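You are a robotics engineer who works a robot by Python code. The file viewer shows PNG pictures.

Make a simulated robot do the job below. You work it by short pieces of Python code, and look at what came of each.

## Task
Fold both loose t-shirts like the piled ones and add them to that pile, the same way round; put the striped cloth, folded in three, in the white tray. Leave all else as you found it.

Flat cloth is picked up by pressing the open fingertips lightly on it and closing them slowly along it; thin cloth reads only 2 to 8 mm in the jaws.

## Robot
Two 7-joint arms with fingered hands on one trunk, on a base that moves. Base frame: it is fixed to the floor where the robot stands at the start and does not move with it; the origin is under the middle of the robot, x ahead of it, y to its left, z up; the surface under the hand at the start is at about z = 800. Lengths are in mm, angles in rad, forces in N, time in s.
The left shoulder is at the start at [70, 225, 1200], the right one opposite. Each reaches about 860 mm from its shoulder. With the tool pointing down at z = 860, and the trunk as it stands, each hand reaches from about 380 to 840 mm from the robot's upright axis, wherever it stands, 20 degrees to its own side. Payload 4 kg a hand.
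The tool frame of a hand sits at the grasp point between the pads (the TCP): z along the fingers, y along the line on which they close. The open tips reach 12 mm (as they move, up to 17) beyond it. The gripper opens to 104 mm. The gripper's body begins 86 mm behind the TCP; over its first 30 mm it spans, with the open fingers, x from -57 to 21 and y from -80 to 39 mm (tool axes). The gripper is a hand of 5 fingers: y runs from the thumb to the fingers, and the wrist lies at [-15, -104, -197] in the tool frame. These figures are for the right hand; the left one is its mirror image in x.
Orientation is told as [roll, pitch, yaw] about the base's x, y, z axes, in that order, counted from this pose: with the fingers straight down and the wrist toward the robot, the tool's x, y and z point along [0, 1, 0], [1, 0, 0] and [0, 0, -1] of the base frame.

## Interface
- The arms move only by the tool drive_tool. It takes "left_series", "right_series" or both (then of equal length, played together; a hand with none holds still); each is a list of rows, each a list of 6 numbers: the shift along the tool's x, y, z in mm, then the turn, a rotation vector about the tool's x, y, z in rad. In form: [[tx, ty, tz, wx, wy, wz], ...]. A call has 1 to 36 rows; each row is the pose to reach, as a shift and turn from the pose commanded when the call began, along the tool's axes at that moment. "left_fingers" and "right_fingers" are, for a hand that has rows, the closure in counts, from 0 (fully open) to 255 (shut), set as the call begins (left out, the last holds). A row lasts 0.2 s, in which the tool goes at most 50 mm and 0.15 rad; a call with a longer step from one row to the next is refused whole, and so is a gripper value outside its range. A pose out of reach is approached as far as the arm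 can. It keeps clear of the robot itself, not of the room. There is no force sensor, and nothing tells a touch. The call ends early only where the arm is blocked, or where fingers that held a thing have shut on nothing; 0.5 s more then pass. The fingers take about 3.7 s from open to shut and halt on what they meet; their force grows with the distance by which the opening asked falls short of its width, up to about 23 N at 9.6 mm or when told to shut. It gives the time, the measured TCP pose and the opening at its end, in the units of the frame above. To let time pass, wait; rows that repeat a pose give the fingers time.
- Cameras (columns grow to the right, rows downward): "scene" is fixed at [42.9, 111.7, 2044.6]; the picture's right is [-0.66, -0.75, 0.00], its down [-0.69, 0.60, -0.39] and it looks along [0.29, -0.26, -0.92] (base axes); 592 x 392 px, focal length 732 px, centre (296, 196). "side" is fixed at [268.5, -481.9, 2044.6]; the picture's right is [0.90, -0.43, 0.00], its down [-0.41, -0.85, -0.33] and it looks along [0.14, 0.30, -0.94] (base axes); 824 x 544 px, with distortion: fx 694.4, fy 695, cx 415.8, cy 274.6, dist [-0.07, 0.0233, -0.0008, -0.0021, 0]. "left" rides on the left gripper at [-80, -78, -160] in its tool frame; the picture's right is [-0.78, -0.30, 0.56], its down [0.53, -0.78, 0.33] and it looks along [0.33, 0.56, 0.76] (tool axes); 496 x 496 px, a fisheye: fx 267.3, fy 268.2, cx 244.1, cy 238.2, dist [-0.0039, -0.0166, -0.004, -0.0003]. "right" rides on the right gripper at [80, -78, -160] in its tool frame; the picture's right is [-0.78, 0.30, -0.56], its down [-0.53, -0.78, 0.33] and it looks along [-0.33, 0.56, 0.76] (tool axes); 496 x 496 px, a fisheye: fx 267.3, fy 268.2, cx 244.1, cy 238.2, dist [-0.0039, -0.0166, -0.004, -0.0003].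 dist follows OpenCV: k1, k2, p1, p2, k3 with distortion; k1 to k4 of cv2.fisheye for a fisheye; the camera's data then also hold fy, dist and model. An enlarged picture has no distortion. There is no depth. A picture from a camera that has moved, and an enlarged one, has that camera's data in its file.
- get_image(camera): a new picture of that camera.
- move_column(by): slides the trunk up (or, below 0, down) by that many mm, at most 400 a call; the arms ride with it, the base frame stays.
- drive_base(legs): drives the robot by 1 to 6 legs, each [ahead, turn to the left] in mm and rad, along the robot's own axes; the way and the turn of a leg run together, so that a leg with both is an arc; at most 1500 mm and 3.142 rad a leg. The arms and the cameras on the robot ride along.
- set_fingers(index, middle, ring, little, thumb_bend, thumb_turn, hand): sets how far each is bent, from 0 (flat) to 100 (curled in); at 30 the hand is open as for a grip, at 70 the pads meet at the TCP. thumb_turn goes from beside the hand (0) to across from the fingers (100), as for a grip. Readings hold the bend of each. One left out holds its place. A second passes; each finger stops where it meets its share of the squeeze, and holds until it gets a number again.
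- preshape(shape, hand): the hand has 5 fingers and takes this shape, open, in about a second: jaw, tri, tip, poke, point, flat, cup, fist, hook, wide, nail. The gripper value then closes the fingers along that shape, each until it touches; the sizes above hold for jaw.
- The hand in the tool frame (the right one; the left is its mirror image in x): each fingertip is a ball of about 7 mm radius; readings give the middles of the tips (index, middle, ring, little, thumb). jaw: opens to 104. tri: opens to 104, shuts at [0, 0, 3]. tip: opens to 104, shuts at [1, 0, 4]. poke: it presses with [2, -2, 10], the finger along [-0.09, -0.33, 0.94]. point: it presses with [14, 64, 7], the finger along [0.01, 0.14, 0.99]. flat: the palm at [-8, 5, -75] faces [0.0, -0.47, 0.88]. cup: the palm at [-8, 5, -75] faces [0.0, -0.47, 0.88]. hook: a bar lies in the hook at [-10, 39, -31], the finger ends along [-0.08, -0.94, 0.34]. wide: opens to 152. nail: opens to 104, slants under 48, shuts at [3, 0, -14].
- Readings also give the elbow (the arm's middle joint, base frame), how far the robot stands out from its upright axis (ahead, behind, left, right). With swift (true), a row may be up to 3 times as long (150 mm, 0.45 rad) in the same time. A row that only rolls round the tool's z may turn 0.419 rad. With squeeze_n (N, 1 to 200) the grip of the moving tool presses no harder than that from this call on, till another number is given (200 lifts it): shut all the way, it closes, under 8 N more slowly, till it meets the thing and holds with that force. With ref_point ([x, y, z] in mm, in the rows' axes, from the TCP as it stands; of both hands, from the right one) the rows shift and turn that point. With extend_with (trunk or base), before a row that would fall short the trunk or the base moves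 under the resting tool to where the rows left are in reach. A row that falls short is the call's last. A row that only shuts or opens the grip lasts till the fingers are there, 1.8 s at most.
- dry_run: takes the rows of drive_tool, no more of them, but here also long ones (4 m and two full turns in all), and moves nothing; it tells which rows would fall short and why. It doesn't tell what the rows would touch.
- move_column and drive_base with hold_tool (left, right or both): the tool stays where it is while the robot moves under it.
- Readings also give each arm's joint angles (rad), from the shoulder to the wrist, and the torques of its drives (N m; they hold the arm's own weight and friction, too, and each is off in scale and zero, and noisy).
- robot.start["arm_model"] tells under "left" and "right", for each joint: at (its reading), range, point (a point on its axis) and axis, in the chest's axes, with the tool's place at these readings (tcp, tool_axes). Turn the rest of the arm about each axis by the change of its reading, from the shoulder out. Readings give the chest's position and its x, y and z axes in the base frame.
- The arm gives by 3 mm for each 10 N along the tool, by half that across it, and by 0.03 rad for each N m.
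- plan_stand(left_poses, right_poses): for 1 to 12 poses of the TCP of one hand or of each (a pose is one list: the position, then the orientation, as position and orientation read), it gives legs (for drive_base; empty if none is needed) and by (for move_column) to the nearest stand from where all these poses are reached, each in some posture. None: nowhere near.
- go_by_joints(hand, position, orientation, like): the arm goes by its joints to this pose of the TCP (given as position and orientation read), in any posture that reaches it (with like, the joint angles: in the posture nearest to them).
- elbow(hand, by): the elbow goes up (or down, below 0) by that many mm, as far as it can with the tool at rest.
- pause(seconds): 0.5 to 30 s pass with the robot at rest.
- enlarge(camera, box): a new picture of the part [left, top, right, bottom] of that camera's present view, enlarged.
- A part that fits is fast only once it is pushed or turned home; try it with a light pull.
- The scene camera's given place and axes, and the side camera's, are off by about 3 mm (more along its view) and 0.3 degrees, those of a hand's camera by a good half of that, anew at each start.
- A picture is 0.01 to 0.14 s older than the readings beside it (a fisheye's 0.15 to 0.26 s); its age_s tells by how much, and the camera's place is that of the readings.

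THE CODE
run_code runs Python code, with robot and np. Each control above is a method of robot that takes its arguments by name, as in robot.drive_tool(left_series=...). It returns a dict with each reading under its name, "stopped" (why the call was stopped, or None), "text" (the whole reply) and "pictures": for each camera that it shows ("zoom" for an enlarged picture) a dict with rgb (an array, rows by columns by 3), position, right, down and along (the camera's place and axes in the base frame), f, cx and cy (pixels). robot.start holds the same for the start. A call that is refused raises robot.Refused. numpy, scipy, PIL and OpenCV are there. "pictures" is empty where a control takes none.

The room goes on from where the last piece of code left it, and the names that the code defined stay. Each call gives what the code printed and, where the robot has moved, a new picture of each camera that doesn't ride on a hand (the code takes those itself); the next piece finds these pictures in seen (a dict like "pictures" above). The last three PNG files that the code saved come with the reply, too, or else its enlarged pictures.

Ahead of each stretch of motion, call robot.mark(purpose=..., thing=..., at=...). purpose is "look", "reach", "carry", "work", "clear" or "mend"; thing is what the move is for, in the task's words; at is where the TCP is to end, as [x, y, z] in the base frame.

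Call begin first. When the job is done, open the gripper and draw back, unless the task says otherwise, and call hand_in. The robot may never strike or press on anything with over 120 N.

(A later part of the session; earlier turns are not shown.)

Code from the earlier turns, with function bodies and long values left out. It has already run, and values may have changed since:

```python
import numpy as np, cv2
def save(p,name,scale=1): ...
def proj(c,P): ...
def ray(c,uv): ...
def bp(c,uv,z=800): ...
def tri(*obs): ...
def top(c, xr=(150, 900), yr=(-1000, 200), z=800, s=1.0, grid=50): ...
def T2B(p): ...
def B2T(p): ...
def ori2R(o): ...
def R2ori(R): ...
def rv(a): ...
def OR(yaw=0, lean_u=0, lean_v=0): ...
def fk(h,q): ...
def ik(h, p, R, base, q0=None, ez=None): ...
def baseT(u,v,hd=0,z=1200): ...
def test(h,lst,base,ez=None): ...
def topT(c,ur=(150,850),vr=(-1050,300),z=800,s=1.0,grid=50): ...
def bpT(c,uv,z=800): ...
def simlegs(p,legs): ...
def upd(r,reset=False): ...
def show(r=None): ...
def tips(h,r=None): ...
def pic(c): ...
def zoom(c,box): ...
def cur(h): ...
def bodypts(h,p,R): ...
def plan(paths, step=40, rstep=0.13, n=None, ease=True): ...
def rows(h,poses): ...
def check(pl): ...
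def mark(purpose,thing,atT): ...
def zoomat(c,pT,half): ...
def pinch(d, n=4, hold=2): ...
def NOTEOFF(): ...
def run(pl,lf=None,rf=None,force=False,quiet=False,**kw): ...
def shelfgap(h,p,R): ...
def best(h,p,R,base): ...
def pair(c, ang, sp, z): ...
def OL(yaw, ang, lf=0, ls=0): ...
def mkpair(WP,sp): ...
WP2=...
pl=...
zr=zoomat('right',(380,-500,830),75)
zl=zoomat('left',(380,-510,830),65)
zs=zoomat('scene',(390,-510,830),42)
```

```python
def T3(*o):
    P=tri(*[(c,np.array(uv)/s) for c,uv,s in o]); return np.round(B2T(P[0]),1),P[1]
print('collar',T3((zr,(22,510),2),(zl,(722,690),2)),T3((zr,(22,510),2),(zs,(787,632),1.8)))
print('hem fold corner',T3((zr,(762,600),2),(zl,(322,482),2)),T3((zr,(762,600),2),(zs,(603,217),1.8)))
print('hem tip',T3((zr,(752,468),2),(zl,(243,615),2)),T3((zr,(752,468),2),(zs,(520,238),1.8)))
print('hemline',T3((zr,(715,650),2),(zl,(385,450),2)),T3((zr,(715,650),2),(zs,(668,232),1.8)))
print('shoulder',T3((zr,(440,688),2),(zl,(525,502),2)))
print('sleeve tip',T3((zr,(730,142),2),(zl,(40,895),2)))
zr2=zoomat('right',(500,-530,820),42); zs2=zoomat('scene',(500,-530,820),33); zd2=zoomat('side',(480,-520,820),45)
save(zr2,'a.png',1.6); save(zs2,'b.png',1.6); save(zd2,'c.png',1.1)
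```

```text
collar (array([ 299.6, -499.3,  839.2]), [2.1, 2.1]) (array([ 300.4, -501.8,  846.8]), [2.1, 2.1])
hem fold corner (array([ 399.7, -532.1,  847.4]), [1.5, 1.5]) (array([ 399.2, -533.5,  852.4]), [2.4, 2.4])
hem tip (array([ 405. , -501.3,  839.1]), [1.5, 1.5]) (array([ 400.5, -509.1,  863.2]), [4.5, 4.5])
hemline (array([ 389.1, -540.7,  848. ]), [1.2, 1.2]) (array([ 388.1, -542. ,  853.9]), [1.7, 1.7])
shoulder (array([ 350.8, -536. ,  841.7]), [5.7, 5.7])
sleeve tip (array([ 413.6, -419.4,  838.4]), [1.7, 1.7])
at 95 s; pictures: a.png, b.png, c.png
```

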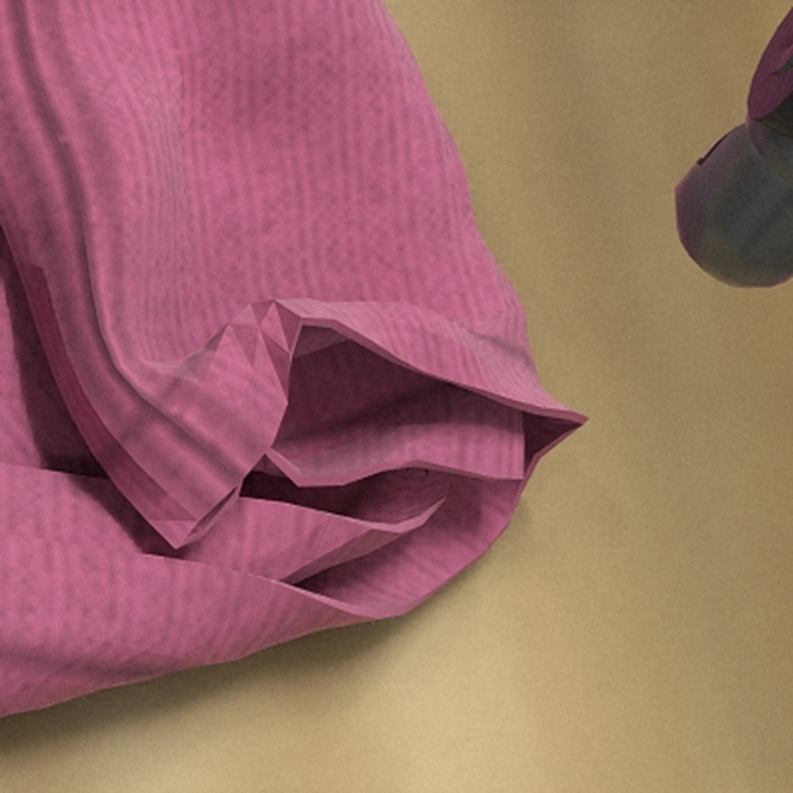

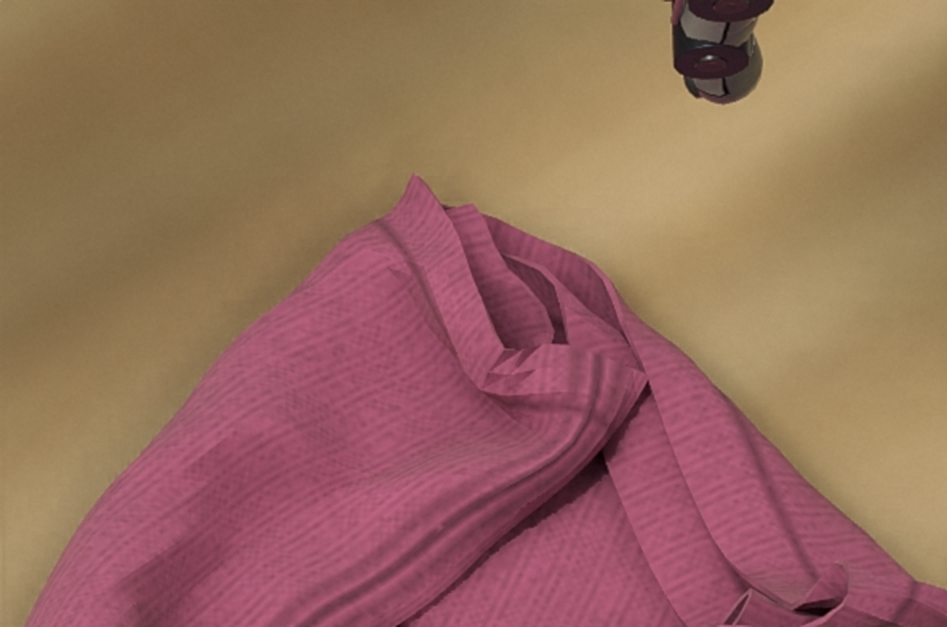

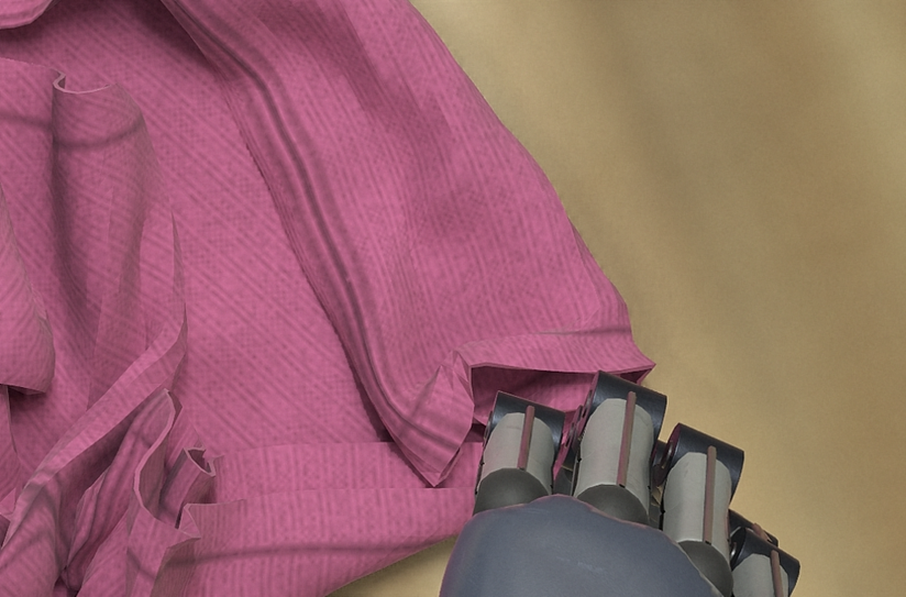

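```python
print('far corner',T3((zr2,(587,419),1.6),(zs2,(416,176),1.6)),T3((zr2,(587,419),1.6),(zd2,(654,365),1.1)))
print('flap tip',T3((zr2,(178,547),1.6),(zd2,(433,485),1.1)))
mark('mend','pink t-shirt',(508,-526,813))
r=upd(robot.move_column(by=-80,hold_tool='both')); upd(r,True)
pl=plan({'left':[((450,-430,920),OR(-70,5,0)),((507,-526,868),OR(-90,3,-3))],'right':[((405,-560,910),OR(45,0,6)),((391,-538,876),OR(45,0,8))]},step=30)
if check(pl):
    run(pl,lf=135,rf=190)
    for h in('left','right'): print(np.round(tips(h),1))
    save(zoom('left',[150,150,390,390]),'a.png',1.7)
    save(zoom('right',[120,170,340,390]),'b.png',1.7)
```

```text
far corner (array([ 530.1, -538.9,  820.7]), [3.8, 3.8]) (array([ 531.2, -536.8,  813.6]), [0.2, 0.2])
flap tip (array([ 465.1, -543.4,  813.7]), [0.0, 0.0])
left 12 rows; shelf gap 41
right 12 rows; shelf gap 115
hand gap 12
every row is in reach
t 99.9 stopped None base [ -71. -387.] -0.015 chest z 1200.6
left [ 505.7 -526.6  866.1] dev [-1.3 -0.6 -1.9] w 48.9 el [ 304. -182. 1063.] q [ 1.12  0.01 -1.2   0.98  1.45 -1.05 -0.82]
right [ 391.1 -537.7  876.1] dev [0.1 0.3 0.1] w 25.5 el [ 101. -852.  998.] q [ 0.41  0.84 -0.61  2.07  1.03 -1.06  0.02]
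[[ 499.5 -558.3  863.1]
 [ 516.6 -558.3  864.1]
 [ 532.2 -557.3  868.6]
 [ 546.8 -561.4  882.9]
 [ 505.7 -495.   861.4]]
[[ 401.1 -519.3  874.5]
 [ 412.8 -531.   873.3]
 [ 425.8 -543.   874.9]
 [ 438.3 -552.8  886.2]
 [ 376.5 -551.6  871.6]]
at 100 s; pictures: scene, side, a.png, b.png
```

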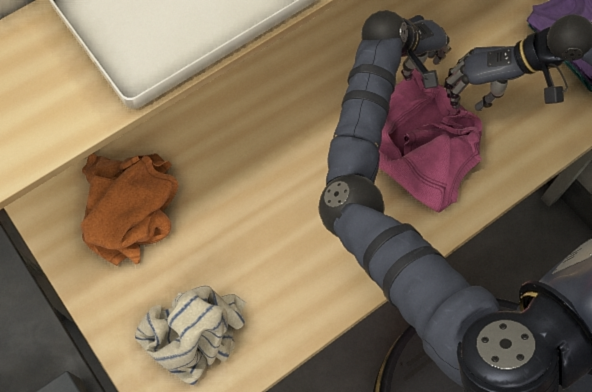

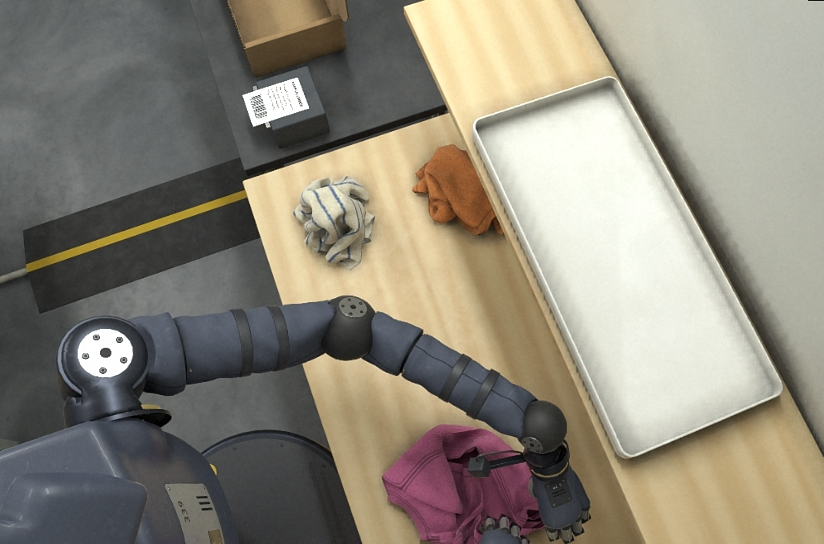

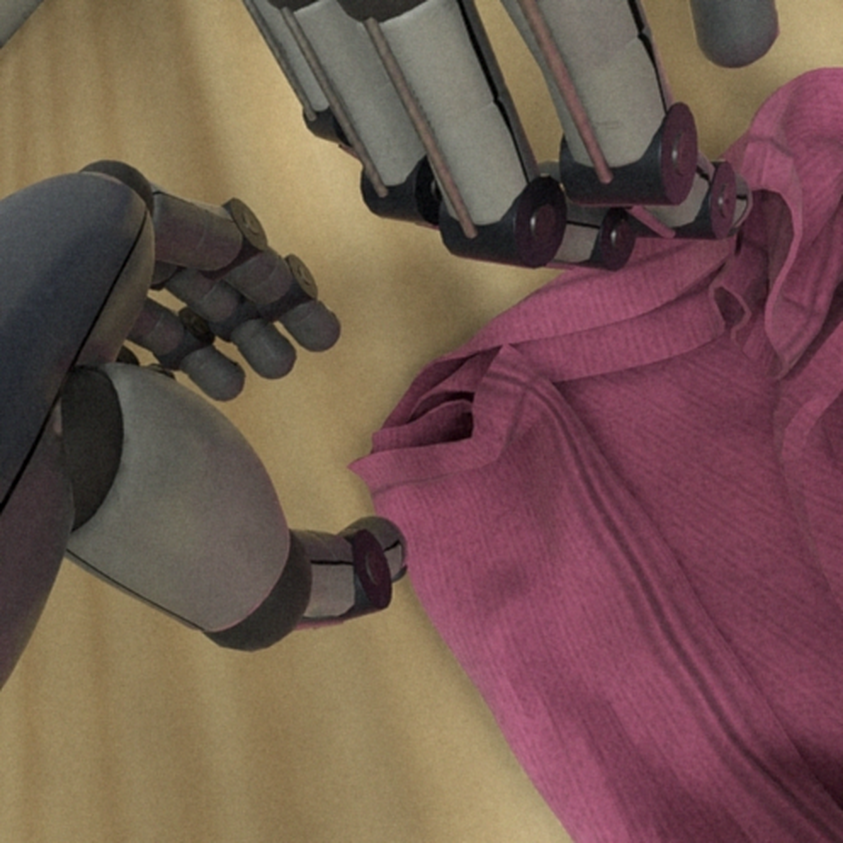

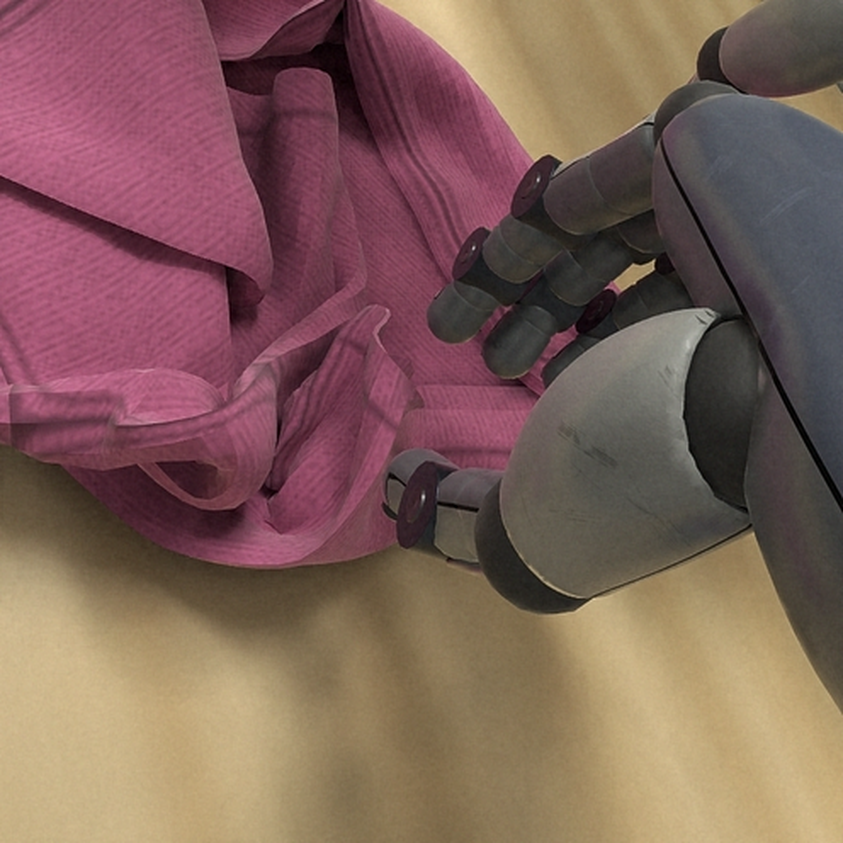

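```python
pl=plan({'left':[((511,-528,812),OR(-90,3,2))],'right':[((398,-536,832),OR(45,0,8))]},step=16)
check(pl); run(pl,quiet=True)
pinch({'left':(0,12,-0.5),'right':(0,0,0)},n=4,hold=3)
save(zoom('left',[150,150,390,390]),'a.png',1.7)
save(zoom('right',[120,170,340,390]),'b.png',1.7)
```

```text
left 6 rows; shelf gap 46
right 6 rows; shelf gap 192
hand gap 29
every row is in reach
t 103.4 stopped None base [ -71. -387.] -0.015 chest z 1199.8
left [ 509.2 -516.7  814.3] dev [-1.8 -0.7  2.8] w 0.1 el [ 309. -196. 1077.] q [ 1.18 -0.03 -1.46  0.84  1.62 -0.92 -0.87]
right [ 397.4 -535.5  832.3] dev [-0.6  0.5  0.3] w 0.0 el [  95. -842.  983.] q [ 0.37  0.8  -0.65  1.98  0.99 -0.98 -0.05]
at 104 s; pictures: scene, side, a.png, b.png
```

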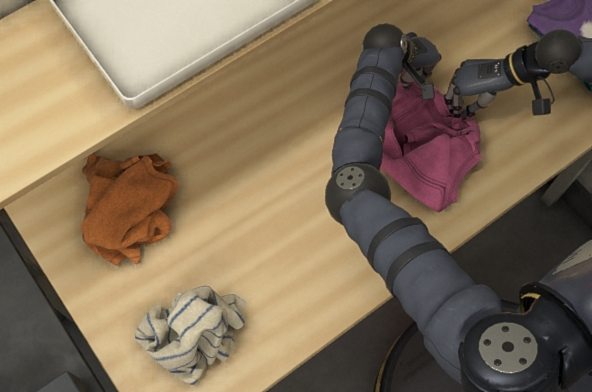

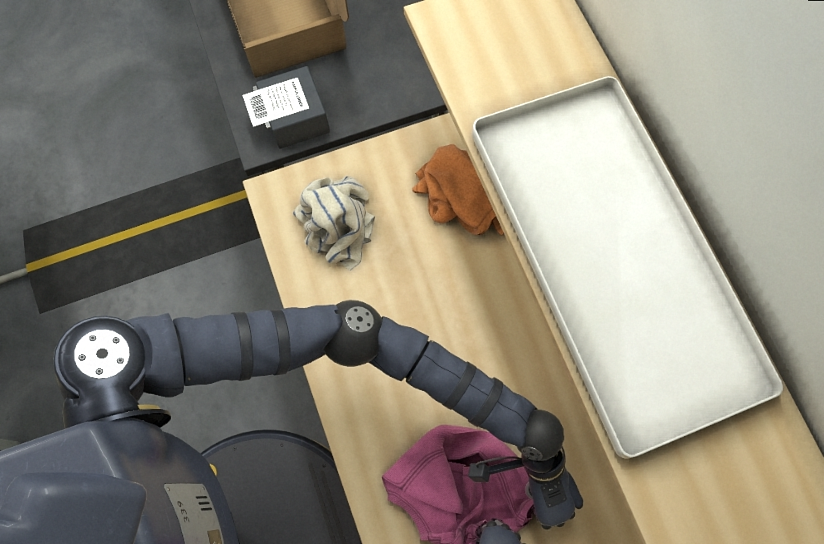

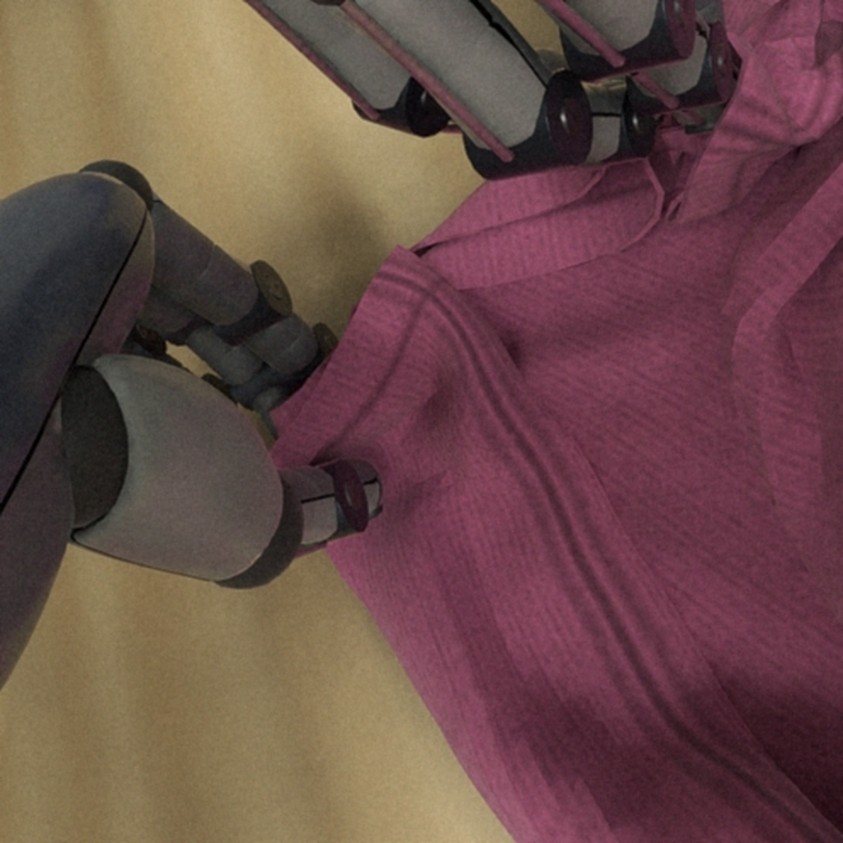

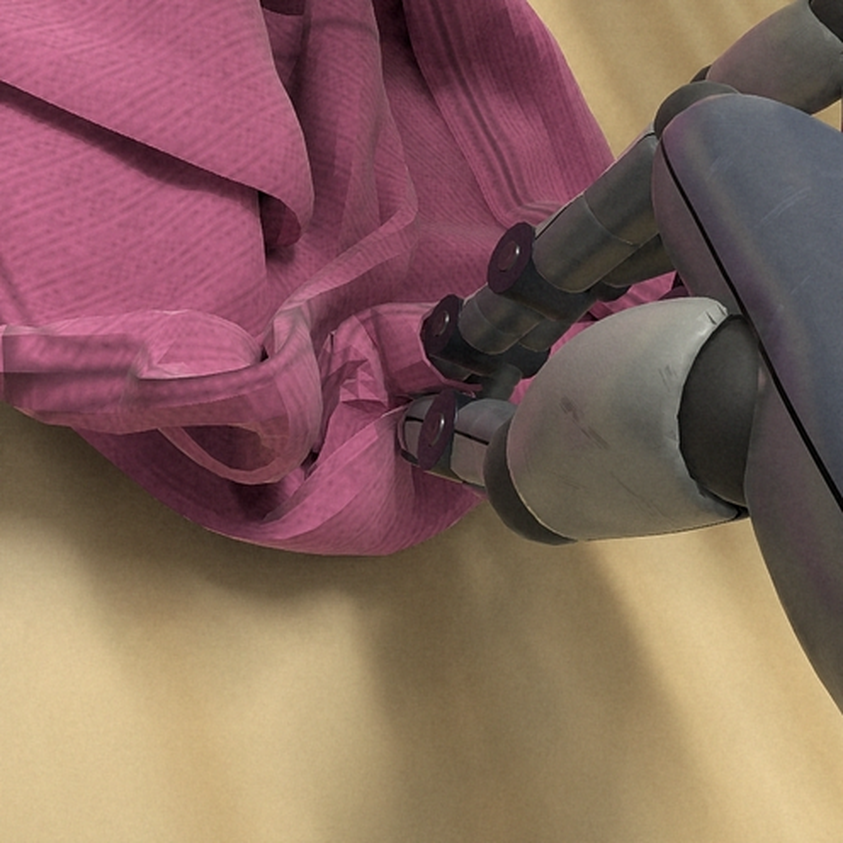

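```python
pl=plan({'left':[((522,-500,860),OR(-80,6,0))],'right':[((418,-556,872),OR(45,0,8))]},step=16)
check(pl); run(pl)
save(zoom('left',[150,100,430,380]),'a.png',1.7)
save(zoom('right',[100,150,340,390]),'b.png',1.7)
```

```text
left 5 rows; shelf gap 53
right 5 rows; shelf gap 171
hand gap 15
every row is in reach
t 105.9 stopped None base [ -71. -387.] -0.015 chest z 1199.7
left [ 520.7 -500.4  859. ] dev [-1.3 -0.4 -1. ] w 0.0 el [ 317. -145. 1093.] q [ 1.24  0.12 -1.48  1.12  1.47 -0.83 -0.52]
right [ 418.5 -555.6  872.2] dev [0.5 0.4 0.2] w 0.0 el [ 111. -851. 1001.] q [ 0.46  0.83 -0.61  1.96  1.11 -1.05 -0.07]
at 106 s; pictures: scene, side, a.png, b.png
```

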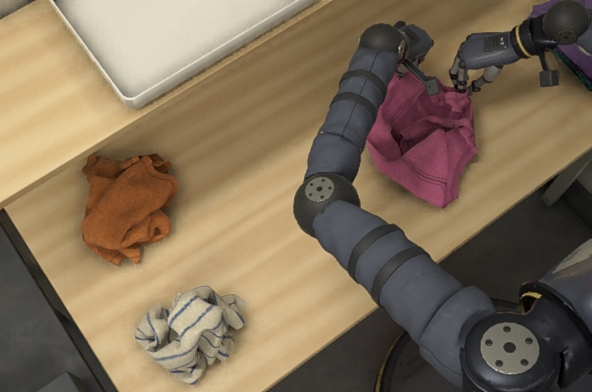

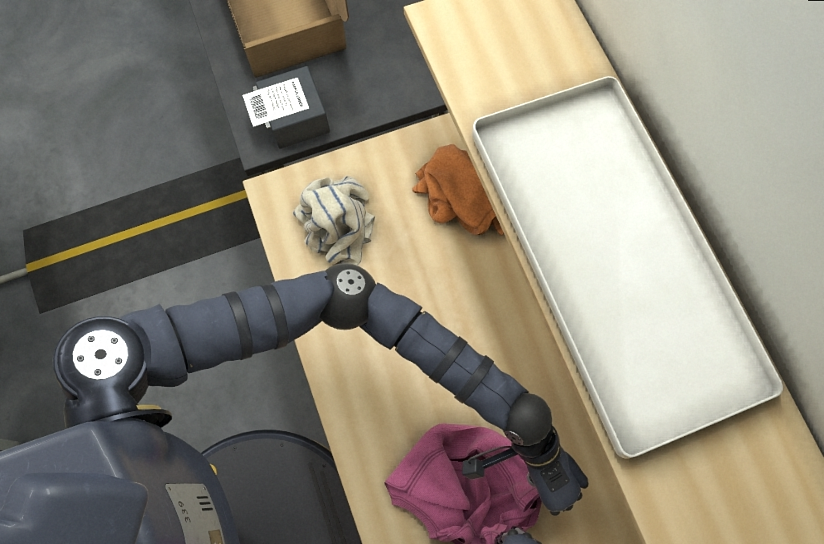

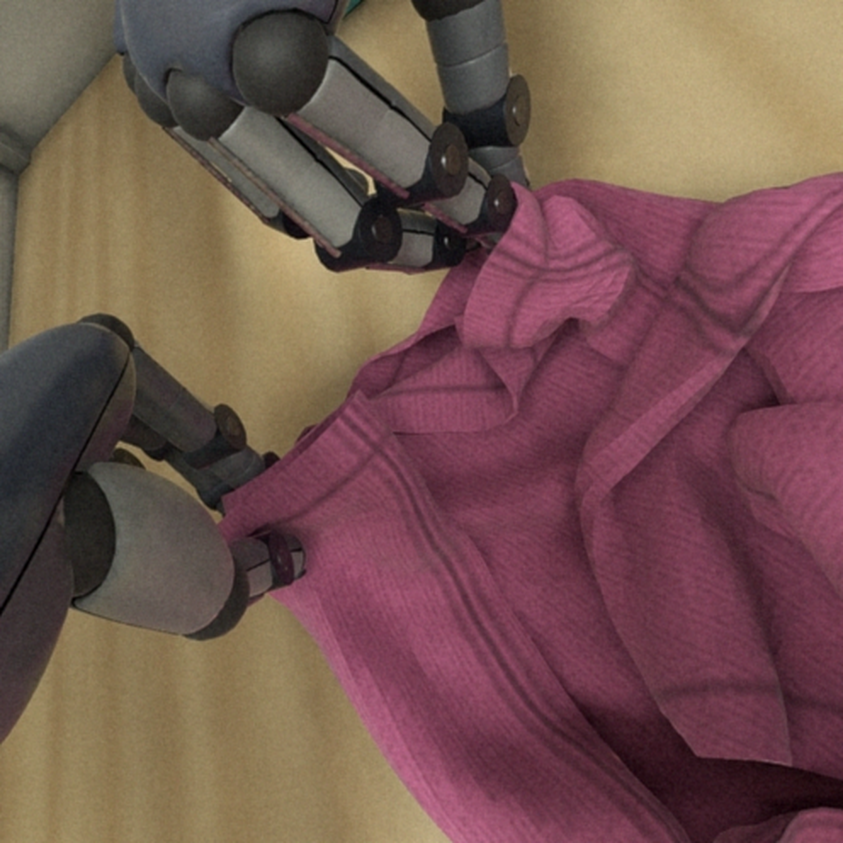

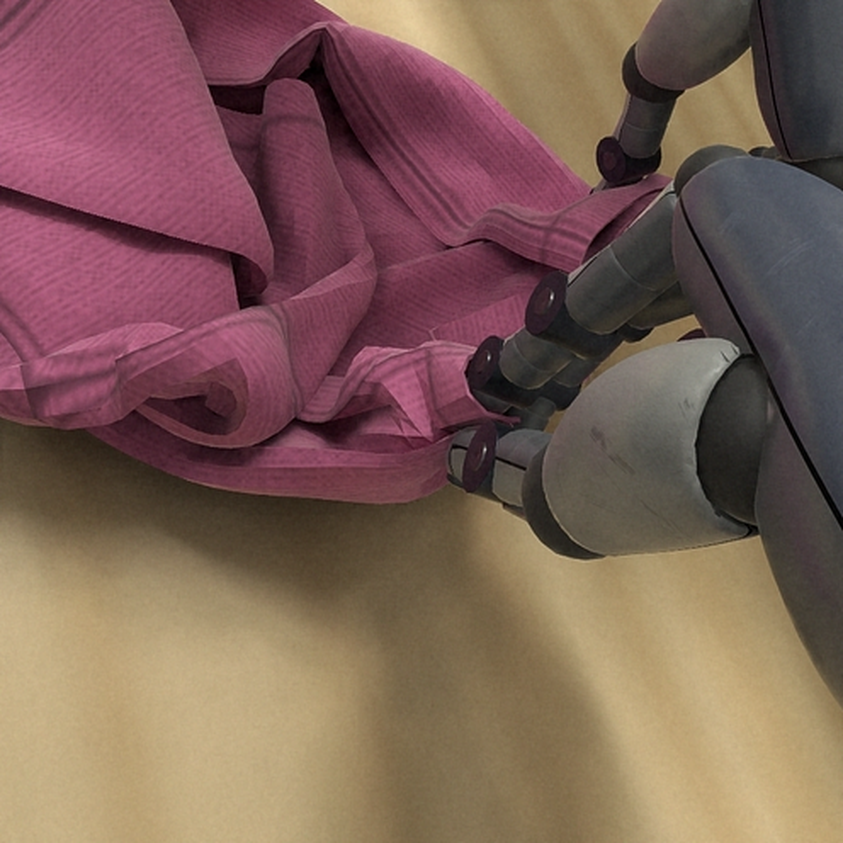

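```python
pl=plan({'left':[((495,-450,930),OR(-60,10,-3)),((455,-412,1010),OR(-38,8,-6)),((430,-398,1085),OR(-28,8,-7))],
         'right':[((425,-555,940),OR(42,4,8)),((430,-542,1015),OR(38,6,8)),((430,-534,1085),OR(35,8,8))]},step=25)
if check(pl):
    run(pl)
    save(pic('left'),'a.png',1.7); save(pic('right'),'b.png',1.7)
    save(zoomat('scene',(370,-460,900),90),'c.png',1.7)
```

```text
left 13 rows; shelf gap 53
right 13 rows; shelf gap 59
hand gap 14
every row is in reach
t 109.2 stopped None base [ -71. -387.] -0.015 chest z 1200.5
left [ 429.5 -398.8 1084. ] dev [-0.5 -0.8 -1. ] w 0.0 el [ 299.  -13. 1179.] q [ 1.48  0.54 -1.27  2.1   0.93 -1.38  1.07]
right [ 430.4 -534.1 1084.6] dev [ 0.4 -0.1 -0.4] w 0.0 el [ 197. -837. 1062.] q [ 0.9   0.77 -0.52  2.17  1.11 -1.47  0.39]
at 109 s; pictures: scene, side, a.png, b.png, c.png
```

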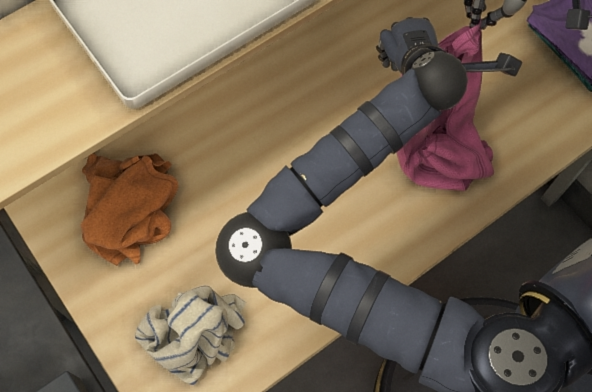

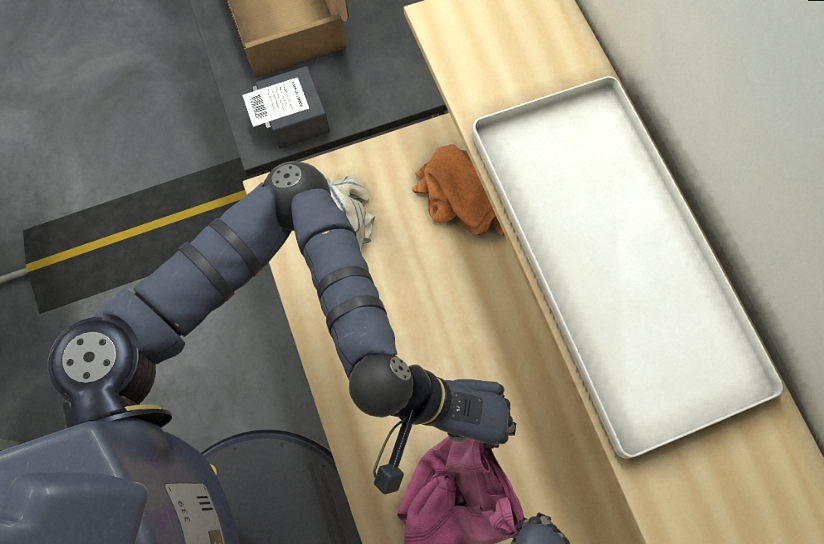

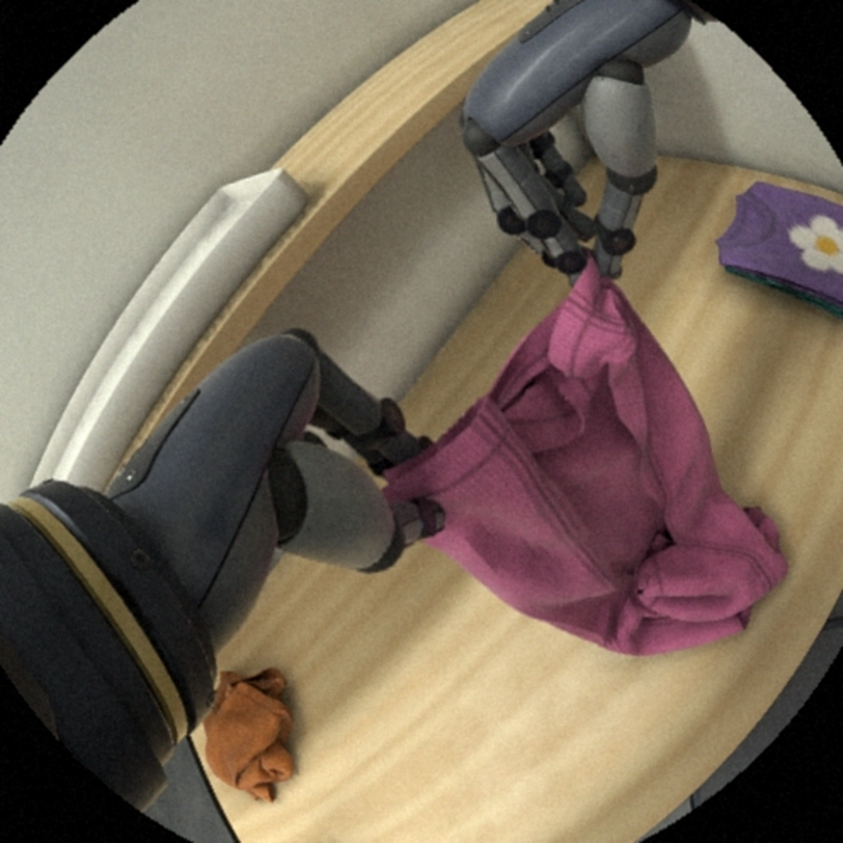

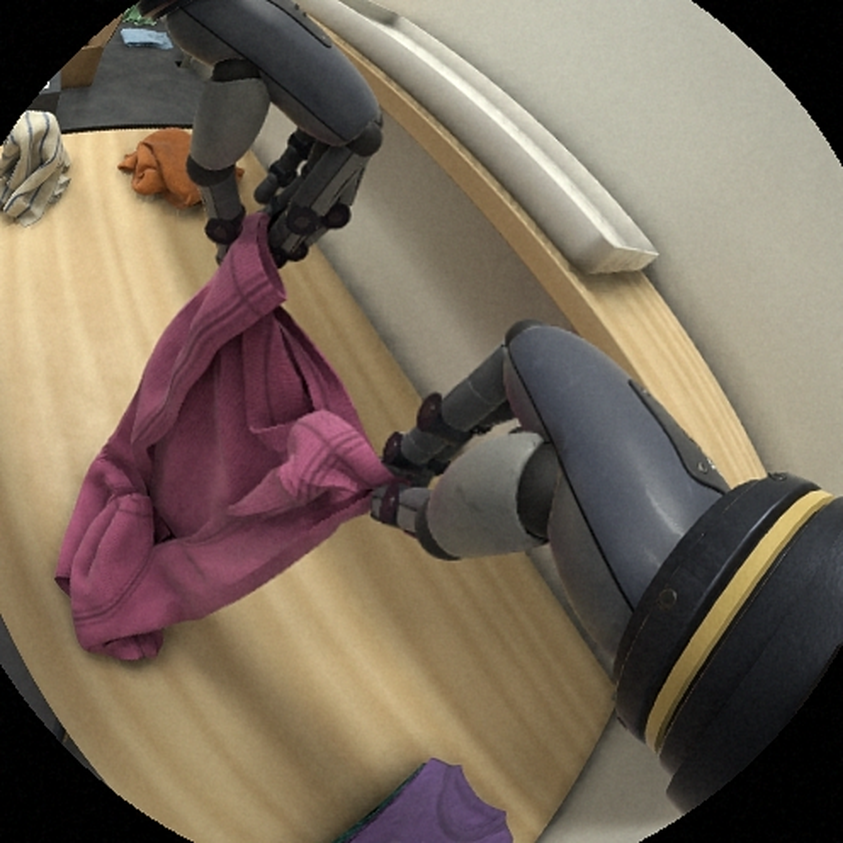

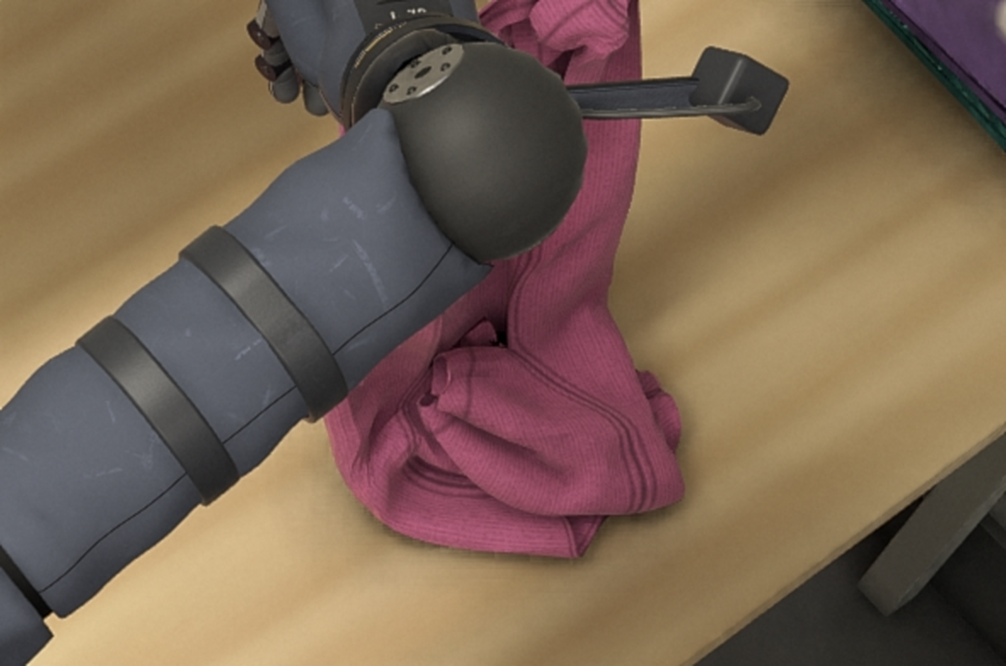

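```python
r=upd(robot.move_column(by=200),True); show()
save(pic('left'),'a.png',1.7); save(pic('right'),'b.png',1.7)
save(zoomat('scene',(400,-460,950),100),'c.png',1.7)
```

```text
t 112.3 stopped None base [ -71. -387.] -0.015 chest z 1400.3
left [ 430.  -398.8 1283. ] dev [0. 0. 0.] w 0.0 el [ 299.  -13. 1380.] q [ 1.48  0.54 -1.28  2.1   0.93 -1.37  1.07]
right [ 430.8 -534.3 1284.3] dev [0. 0. 0.] w 0.0 el [ 197. -836. 1261.] q [ 0.9   0.76 -0.52  2.17  1.11 -1.48  0.39]
at 113 s; pictures: scene, side, a.png, b.png, c.png
```

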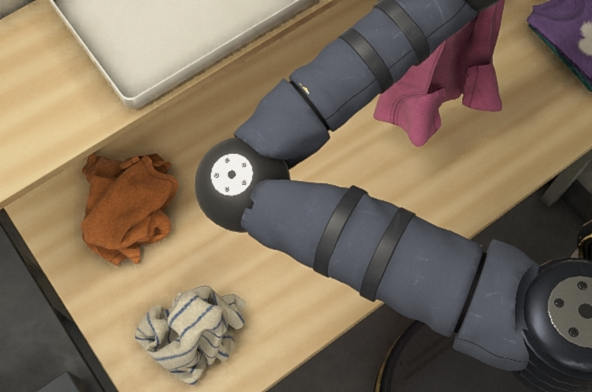

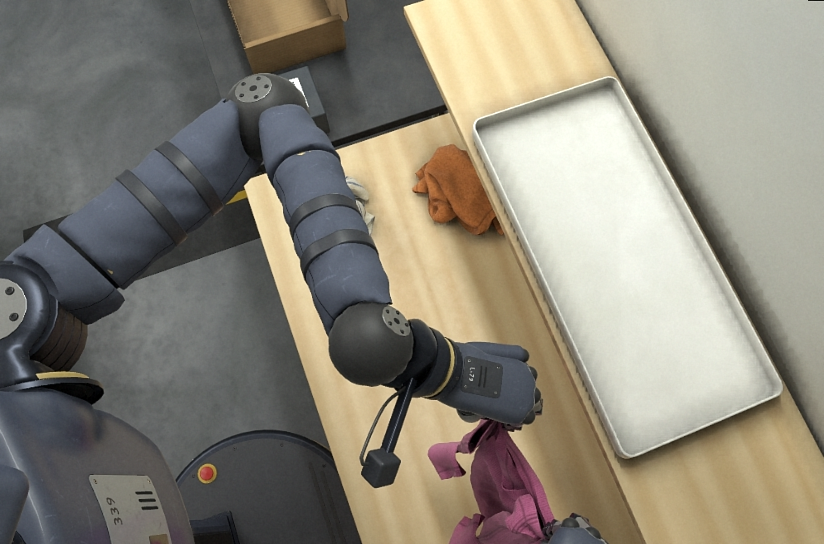

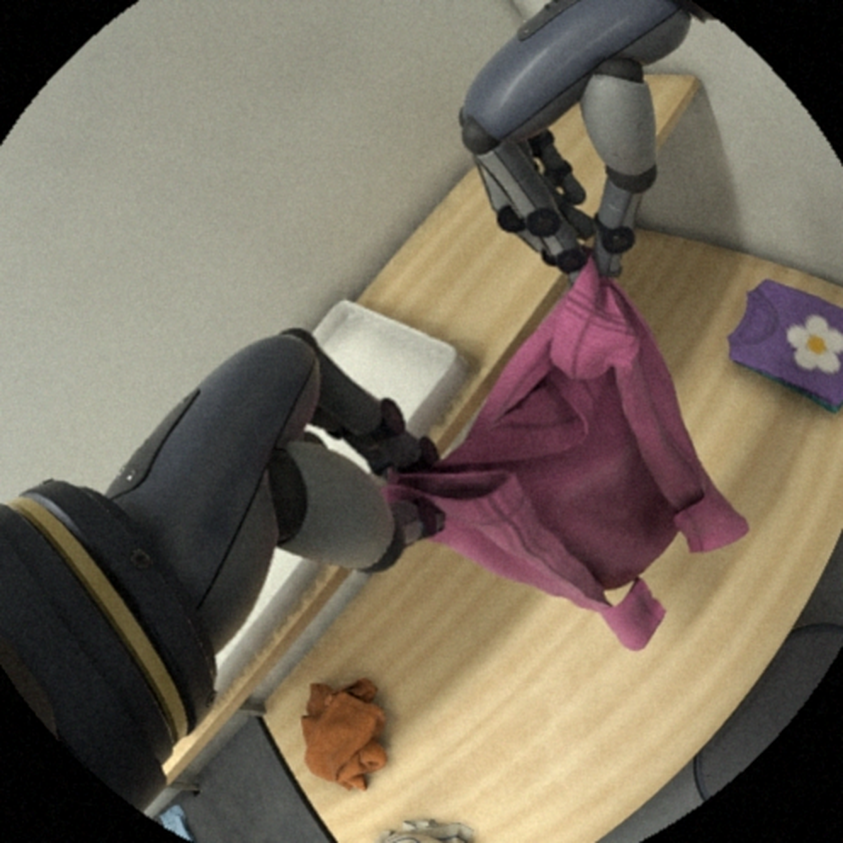

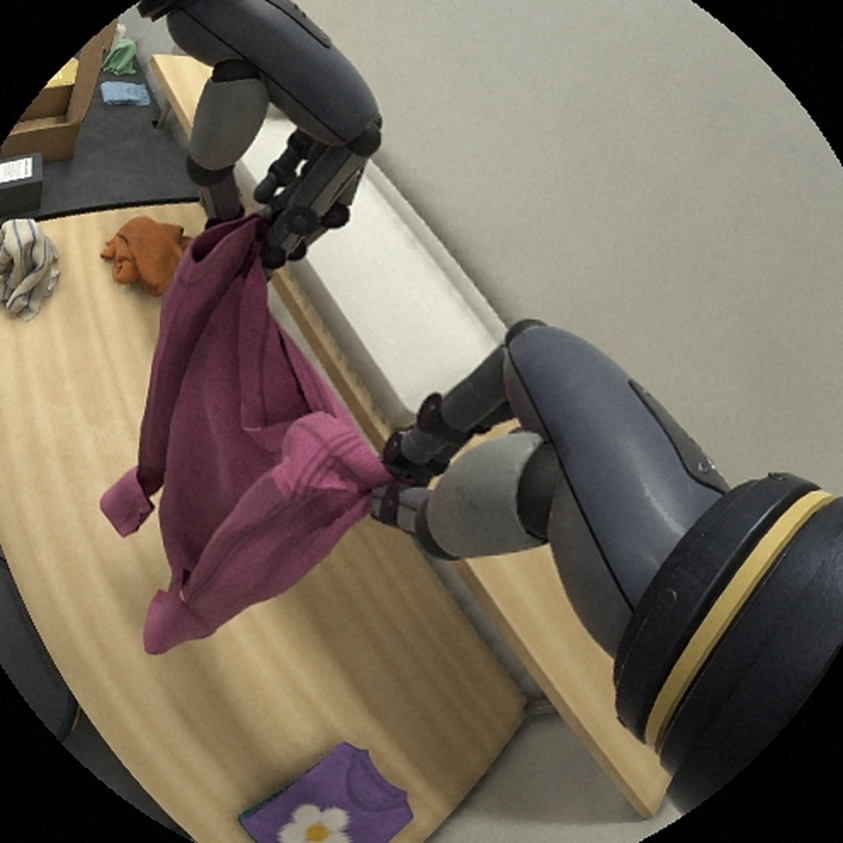

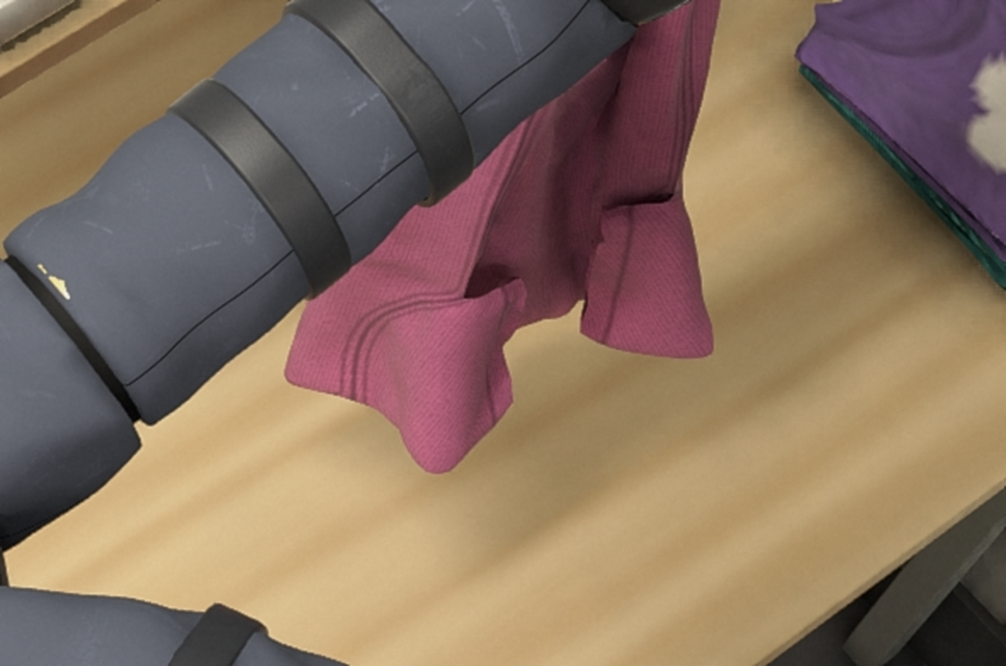

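```python
Lp=pic('left'); Rp=pic('right'); zs=zoomat('scene',(400,-460,950),100)
print('R sleeve fold',T3((Lp,(747,532),1.7),(Rp,(152,653),1.7),(zs,(712,355),1.7)))
print('L sleeve fold',T3((Lp,(640,648),1.7),(Rp,(103,505),1.7),(zs,(440,472),1.7)))
def two(l):
    P={'left':[],'right':[]}
    for u,vc,z,sp,yl,yr,lu,lo in l:
        P['left'].append(((u,vc+sp/2,z),OR(yl,lu,-lo))); P['right'].append(((u,vc-sp/2,z),OR(yr,lu,lo)))
    return P
for u,lu,y in ((290,-8,45),(310,-5,40),(270,-12,50)):
    print(u); check(plan(two([(u,-445,1262,138,-y+5,y,lu,8),(u+10,-445,1215,138,-y+5,y,lu,8),(380,-445,1120,138,-30,35,5,8),(460,-445,1000,138,-28,33,15,8)]),step=30))
```

```text
R sleeve fold (array([ 331.6, -541.3,  941.1]), [3.8, 2.1, 1.7])
L sleeve fold (array([ 360.2, -383.9,  943.4]), [2.3, 2.4, 1.1])
290
left 17 rows; shelf gap 65
right 17 rows; shelf gap 66
hand gap 58
every row is in reach
310
left 16 rows; shelf gap 67
right 16 rows; shelf gap 68
hand gap 64
every row is in reach
270
left 18 rows; shelf gap 64
right 18 rows; shelf gap 65
hand gap 49
every row is in reach
at 114 s; pictures: scene, side, 240_zoom.png
```

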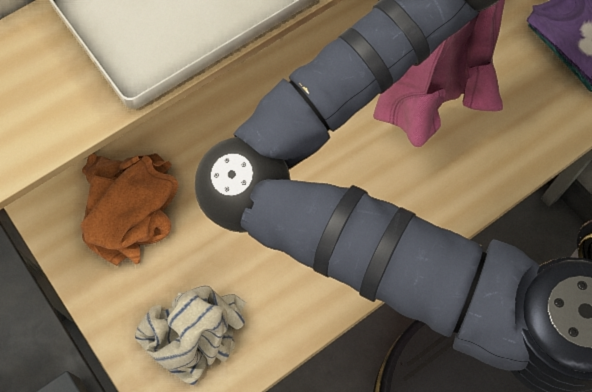

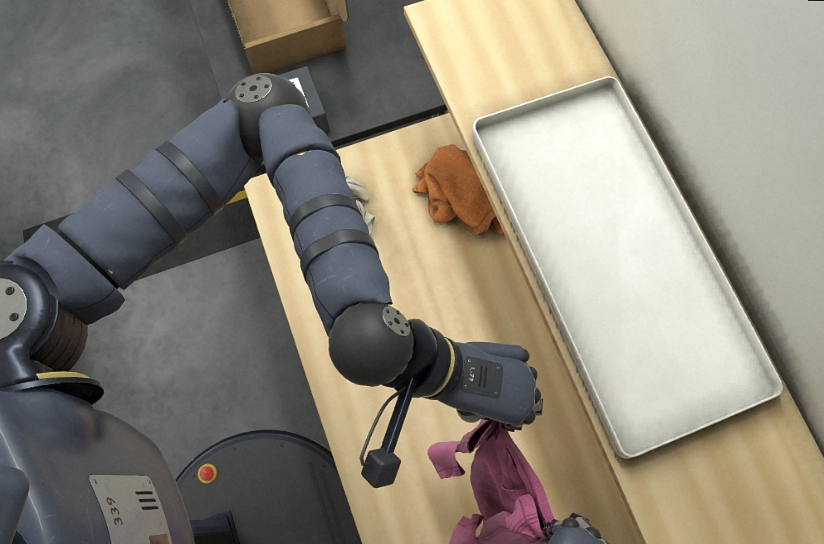

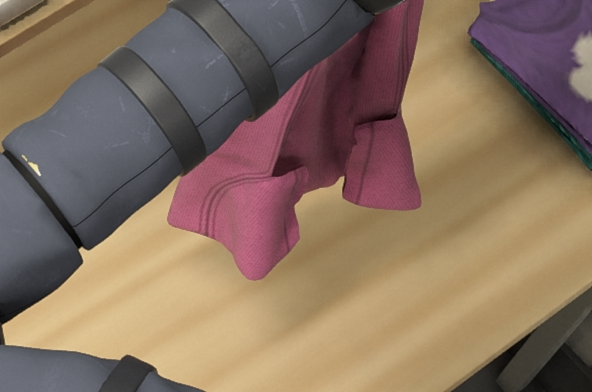

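```python
mark('mend','pink t-shirt',(660,-376,826))
pl=plan(two([(272,-445,1258,138,-45,50,-12,8),(280,-445,1216,138,-45,50,-12,8),(385,-445,1150,138,-32,37,2,8),(455,-445,1050,138,-28,33,15,8)]),step=28)
if check(pl):
    run(pl)
    r=upd(robot.move_column(by=-200,hold_tool='both')); show(); upd(r,True)
    save(pic('left'),'a.png',1.7); save(pic('right'),'b.png',1.7)
    save(zoomat('scene',(350,-450,830),90),'c.png',1.7)
```

```text
left 18 rows; shelf gap 45
right 18 rows; shelf gap 46
hand gap 49
every row is in reach
t 117.7 stopped None base [ -71. -387.] -0.015 chest z 1399.2
left [ 454.9 -375.  1050.9] dev [-0.1  1.   0.9] w 0.0 el [ 234.    8. 1233.] q [ 0.93  0.61 -1.45  1.96  0.18 -0.98  1.13]
right [ 455.1 -514.4 1049.9] dev [ 0.1 -0.4 -0.1] w 0.0 el [  99. -811. 1155.] q [ 0.34  0.68 -0.65  1.99  0.54 -0.87  0.23]
t 121.2 stopped None base [ -71. -387.] -0.015 chest z 1200.8
left [ 455.3 -375.4 1051.5] dev [0.3 0.6 1.5] w 0.0 el [ 279.    9. 1136.] q [ 1.31  0.62 -1.26  2.14  0.69 -1.29  1.02]
right [ 455.6 -514.8 1051. ] dev [ 0.6 -0.8  1. ] w 0.0 el [ 189. -812. 1020.] q [ 0.76  0.67 -0.52  2.18  0.84 -1.38  0.35]
at 121 s; pictures: scene, side, a.png, b.png, c.png
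```

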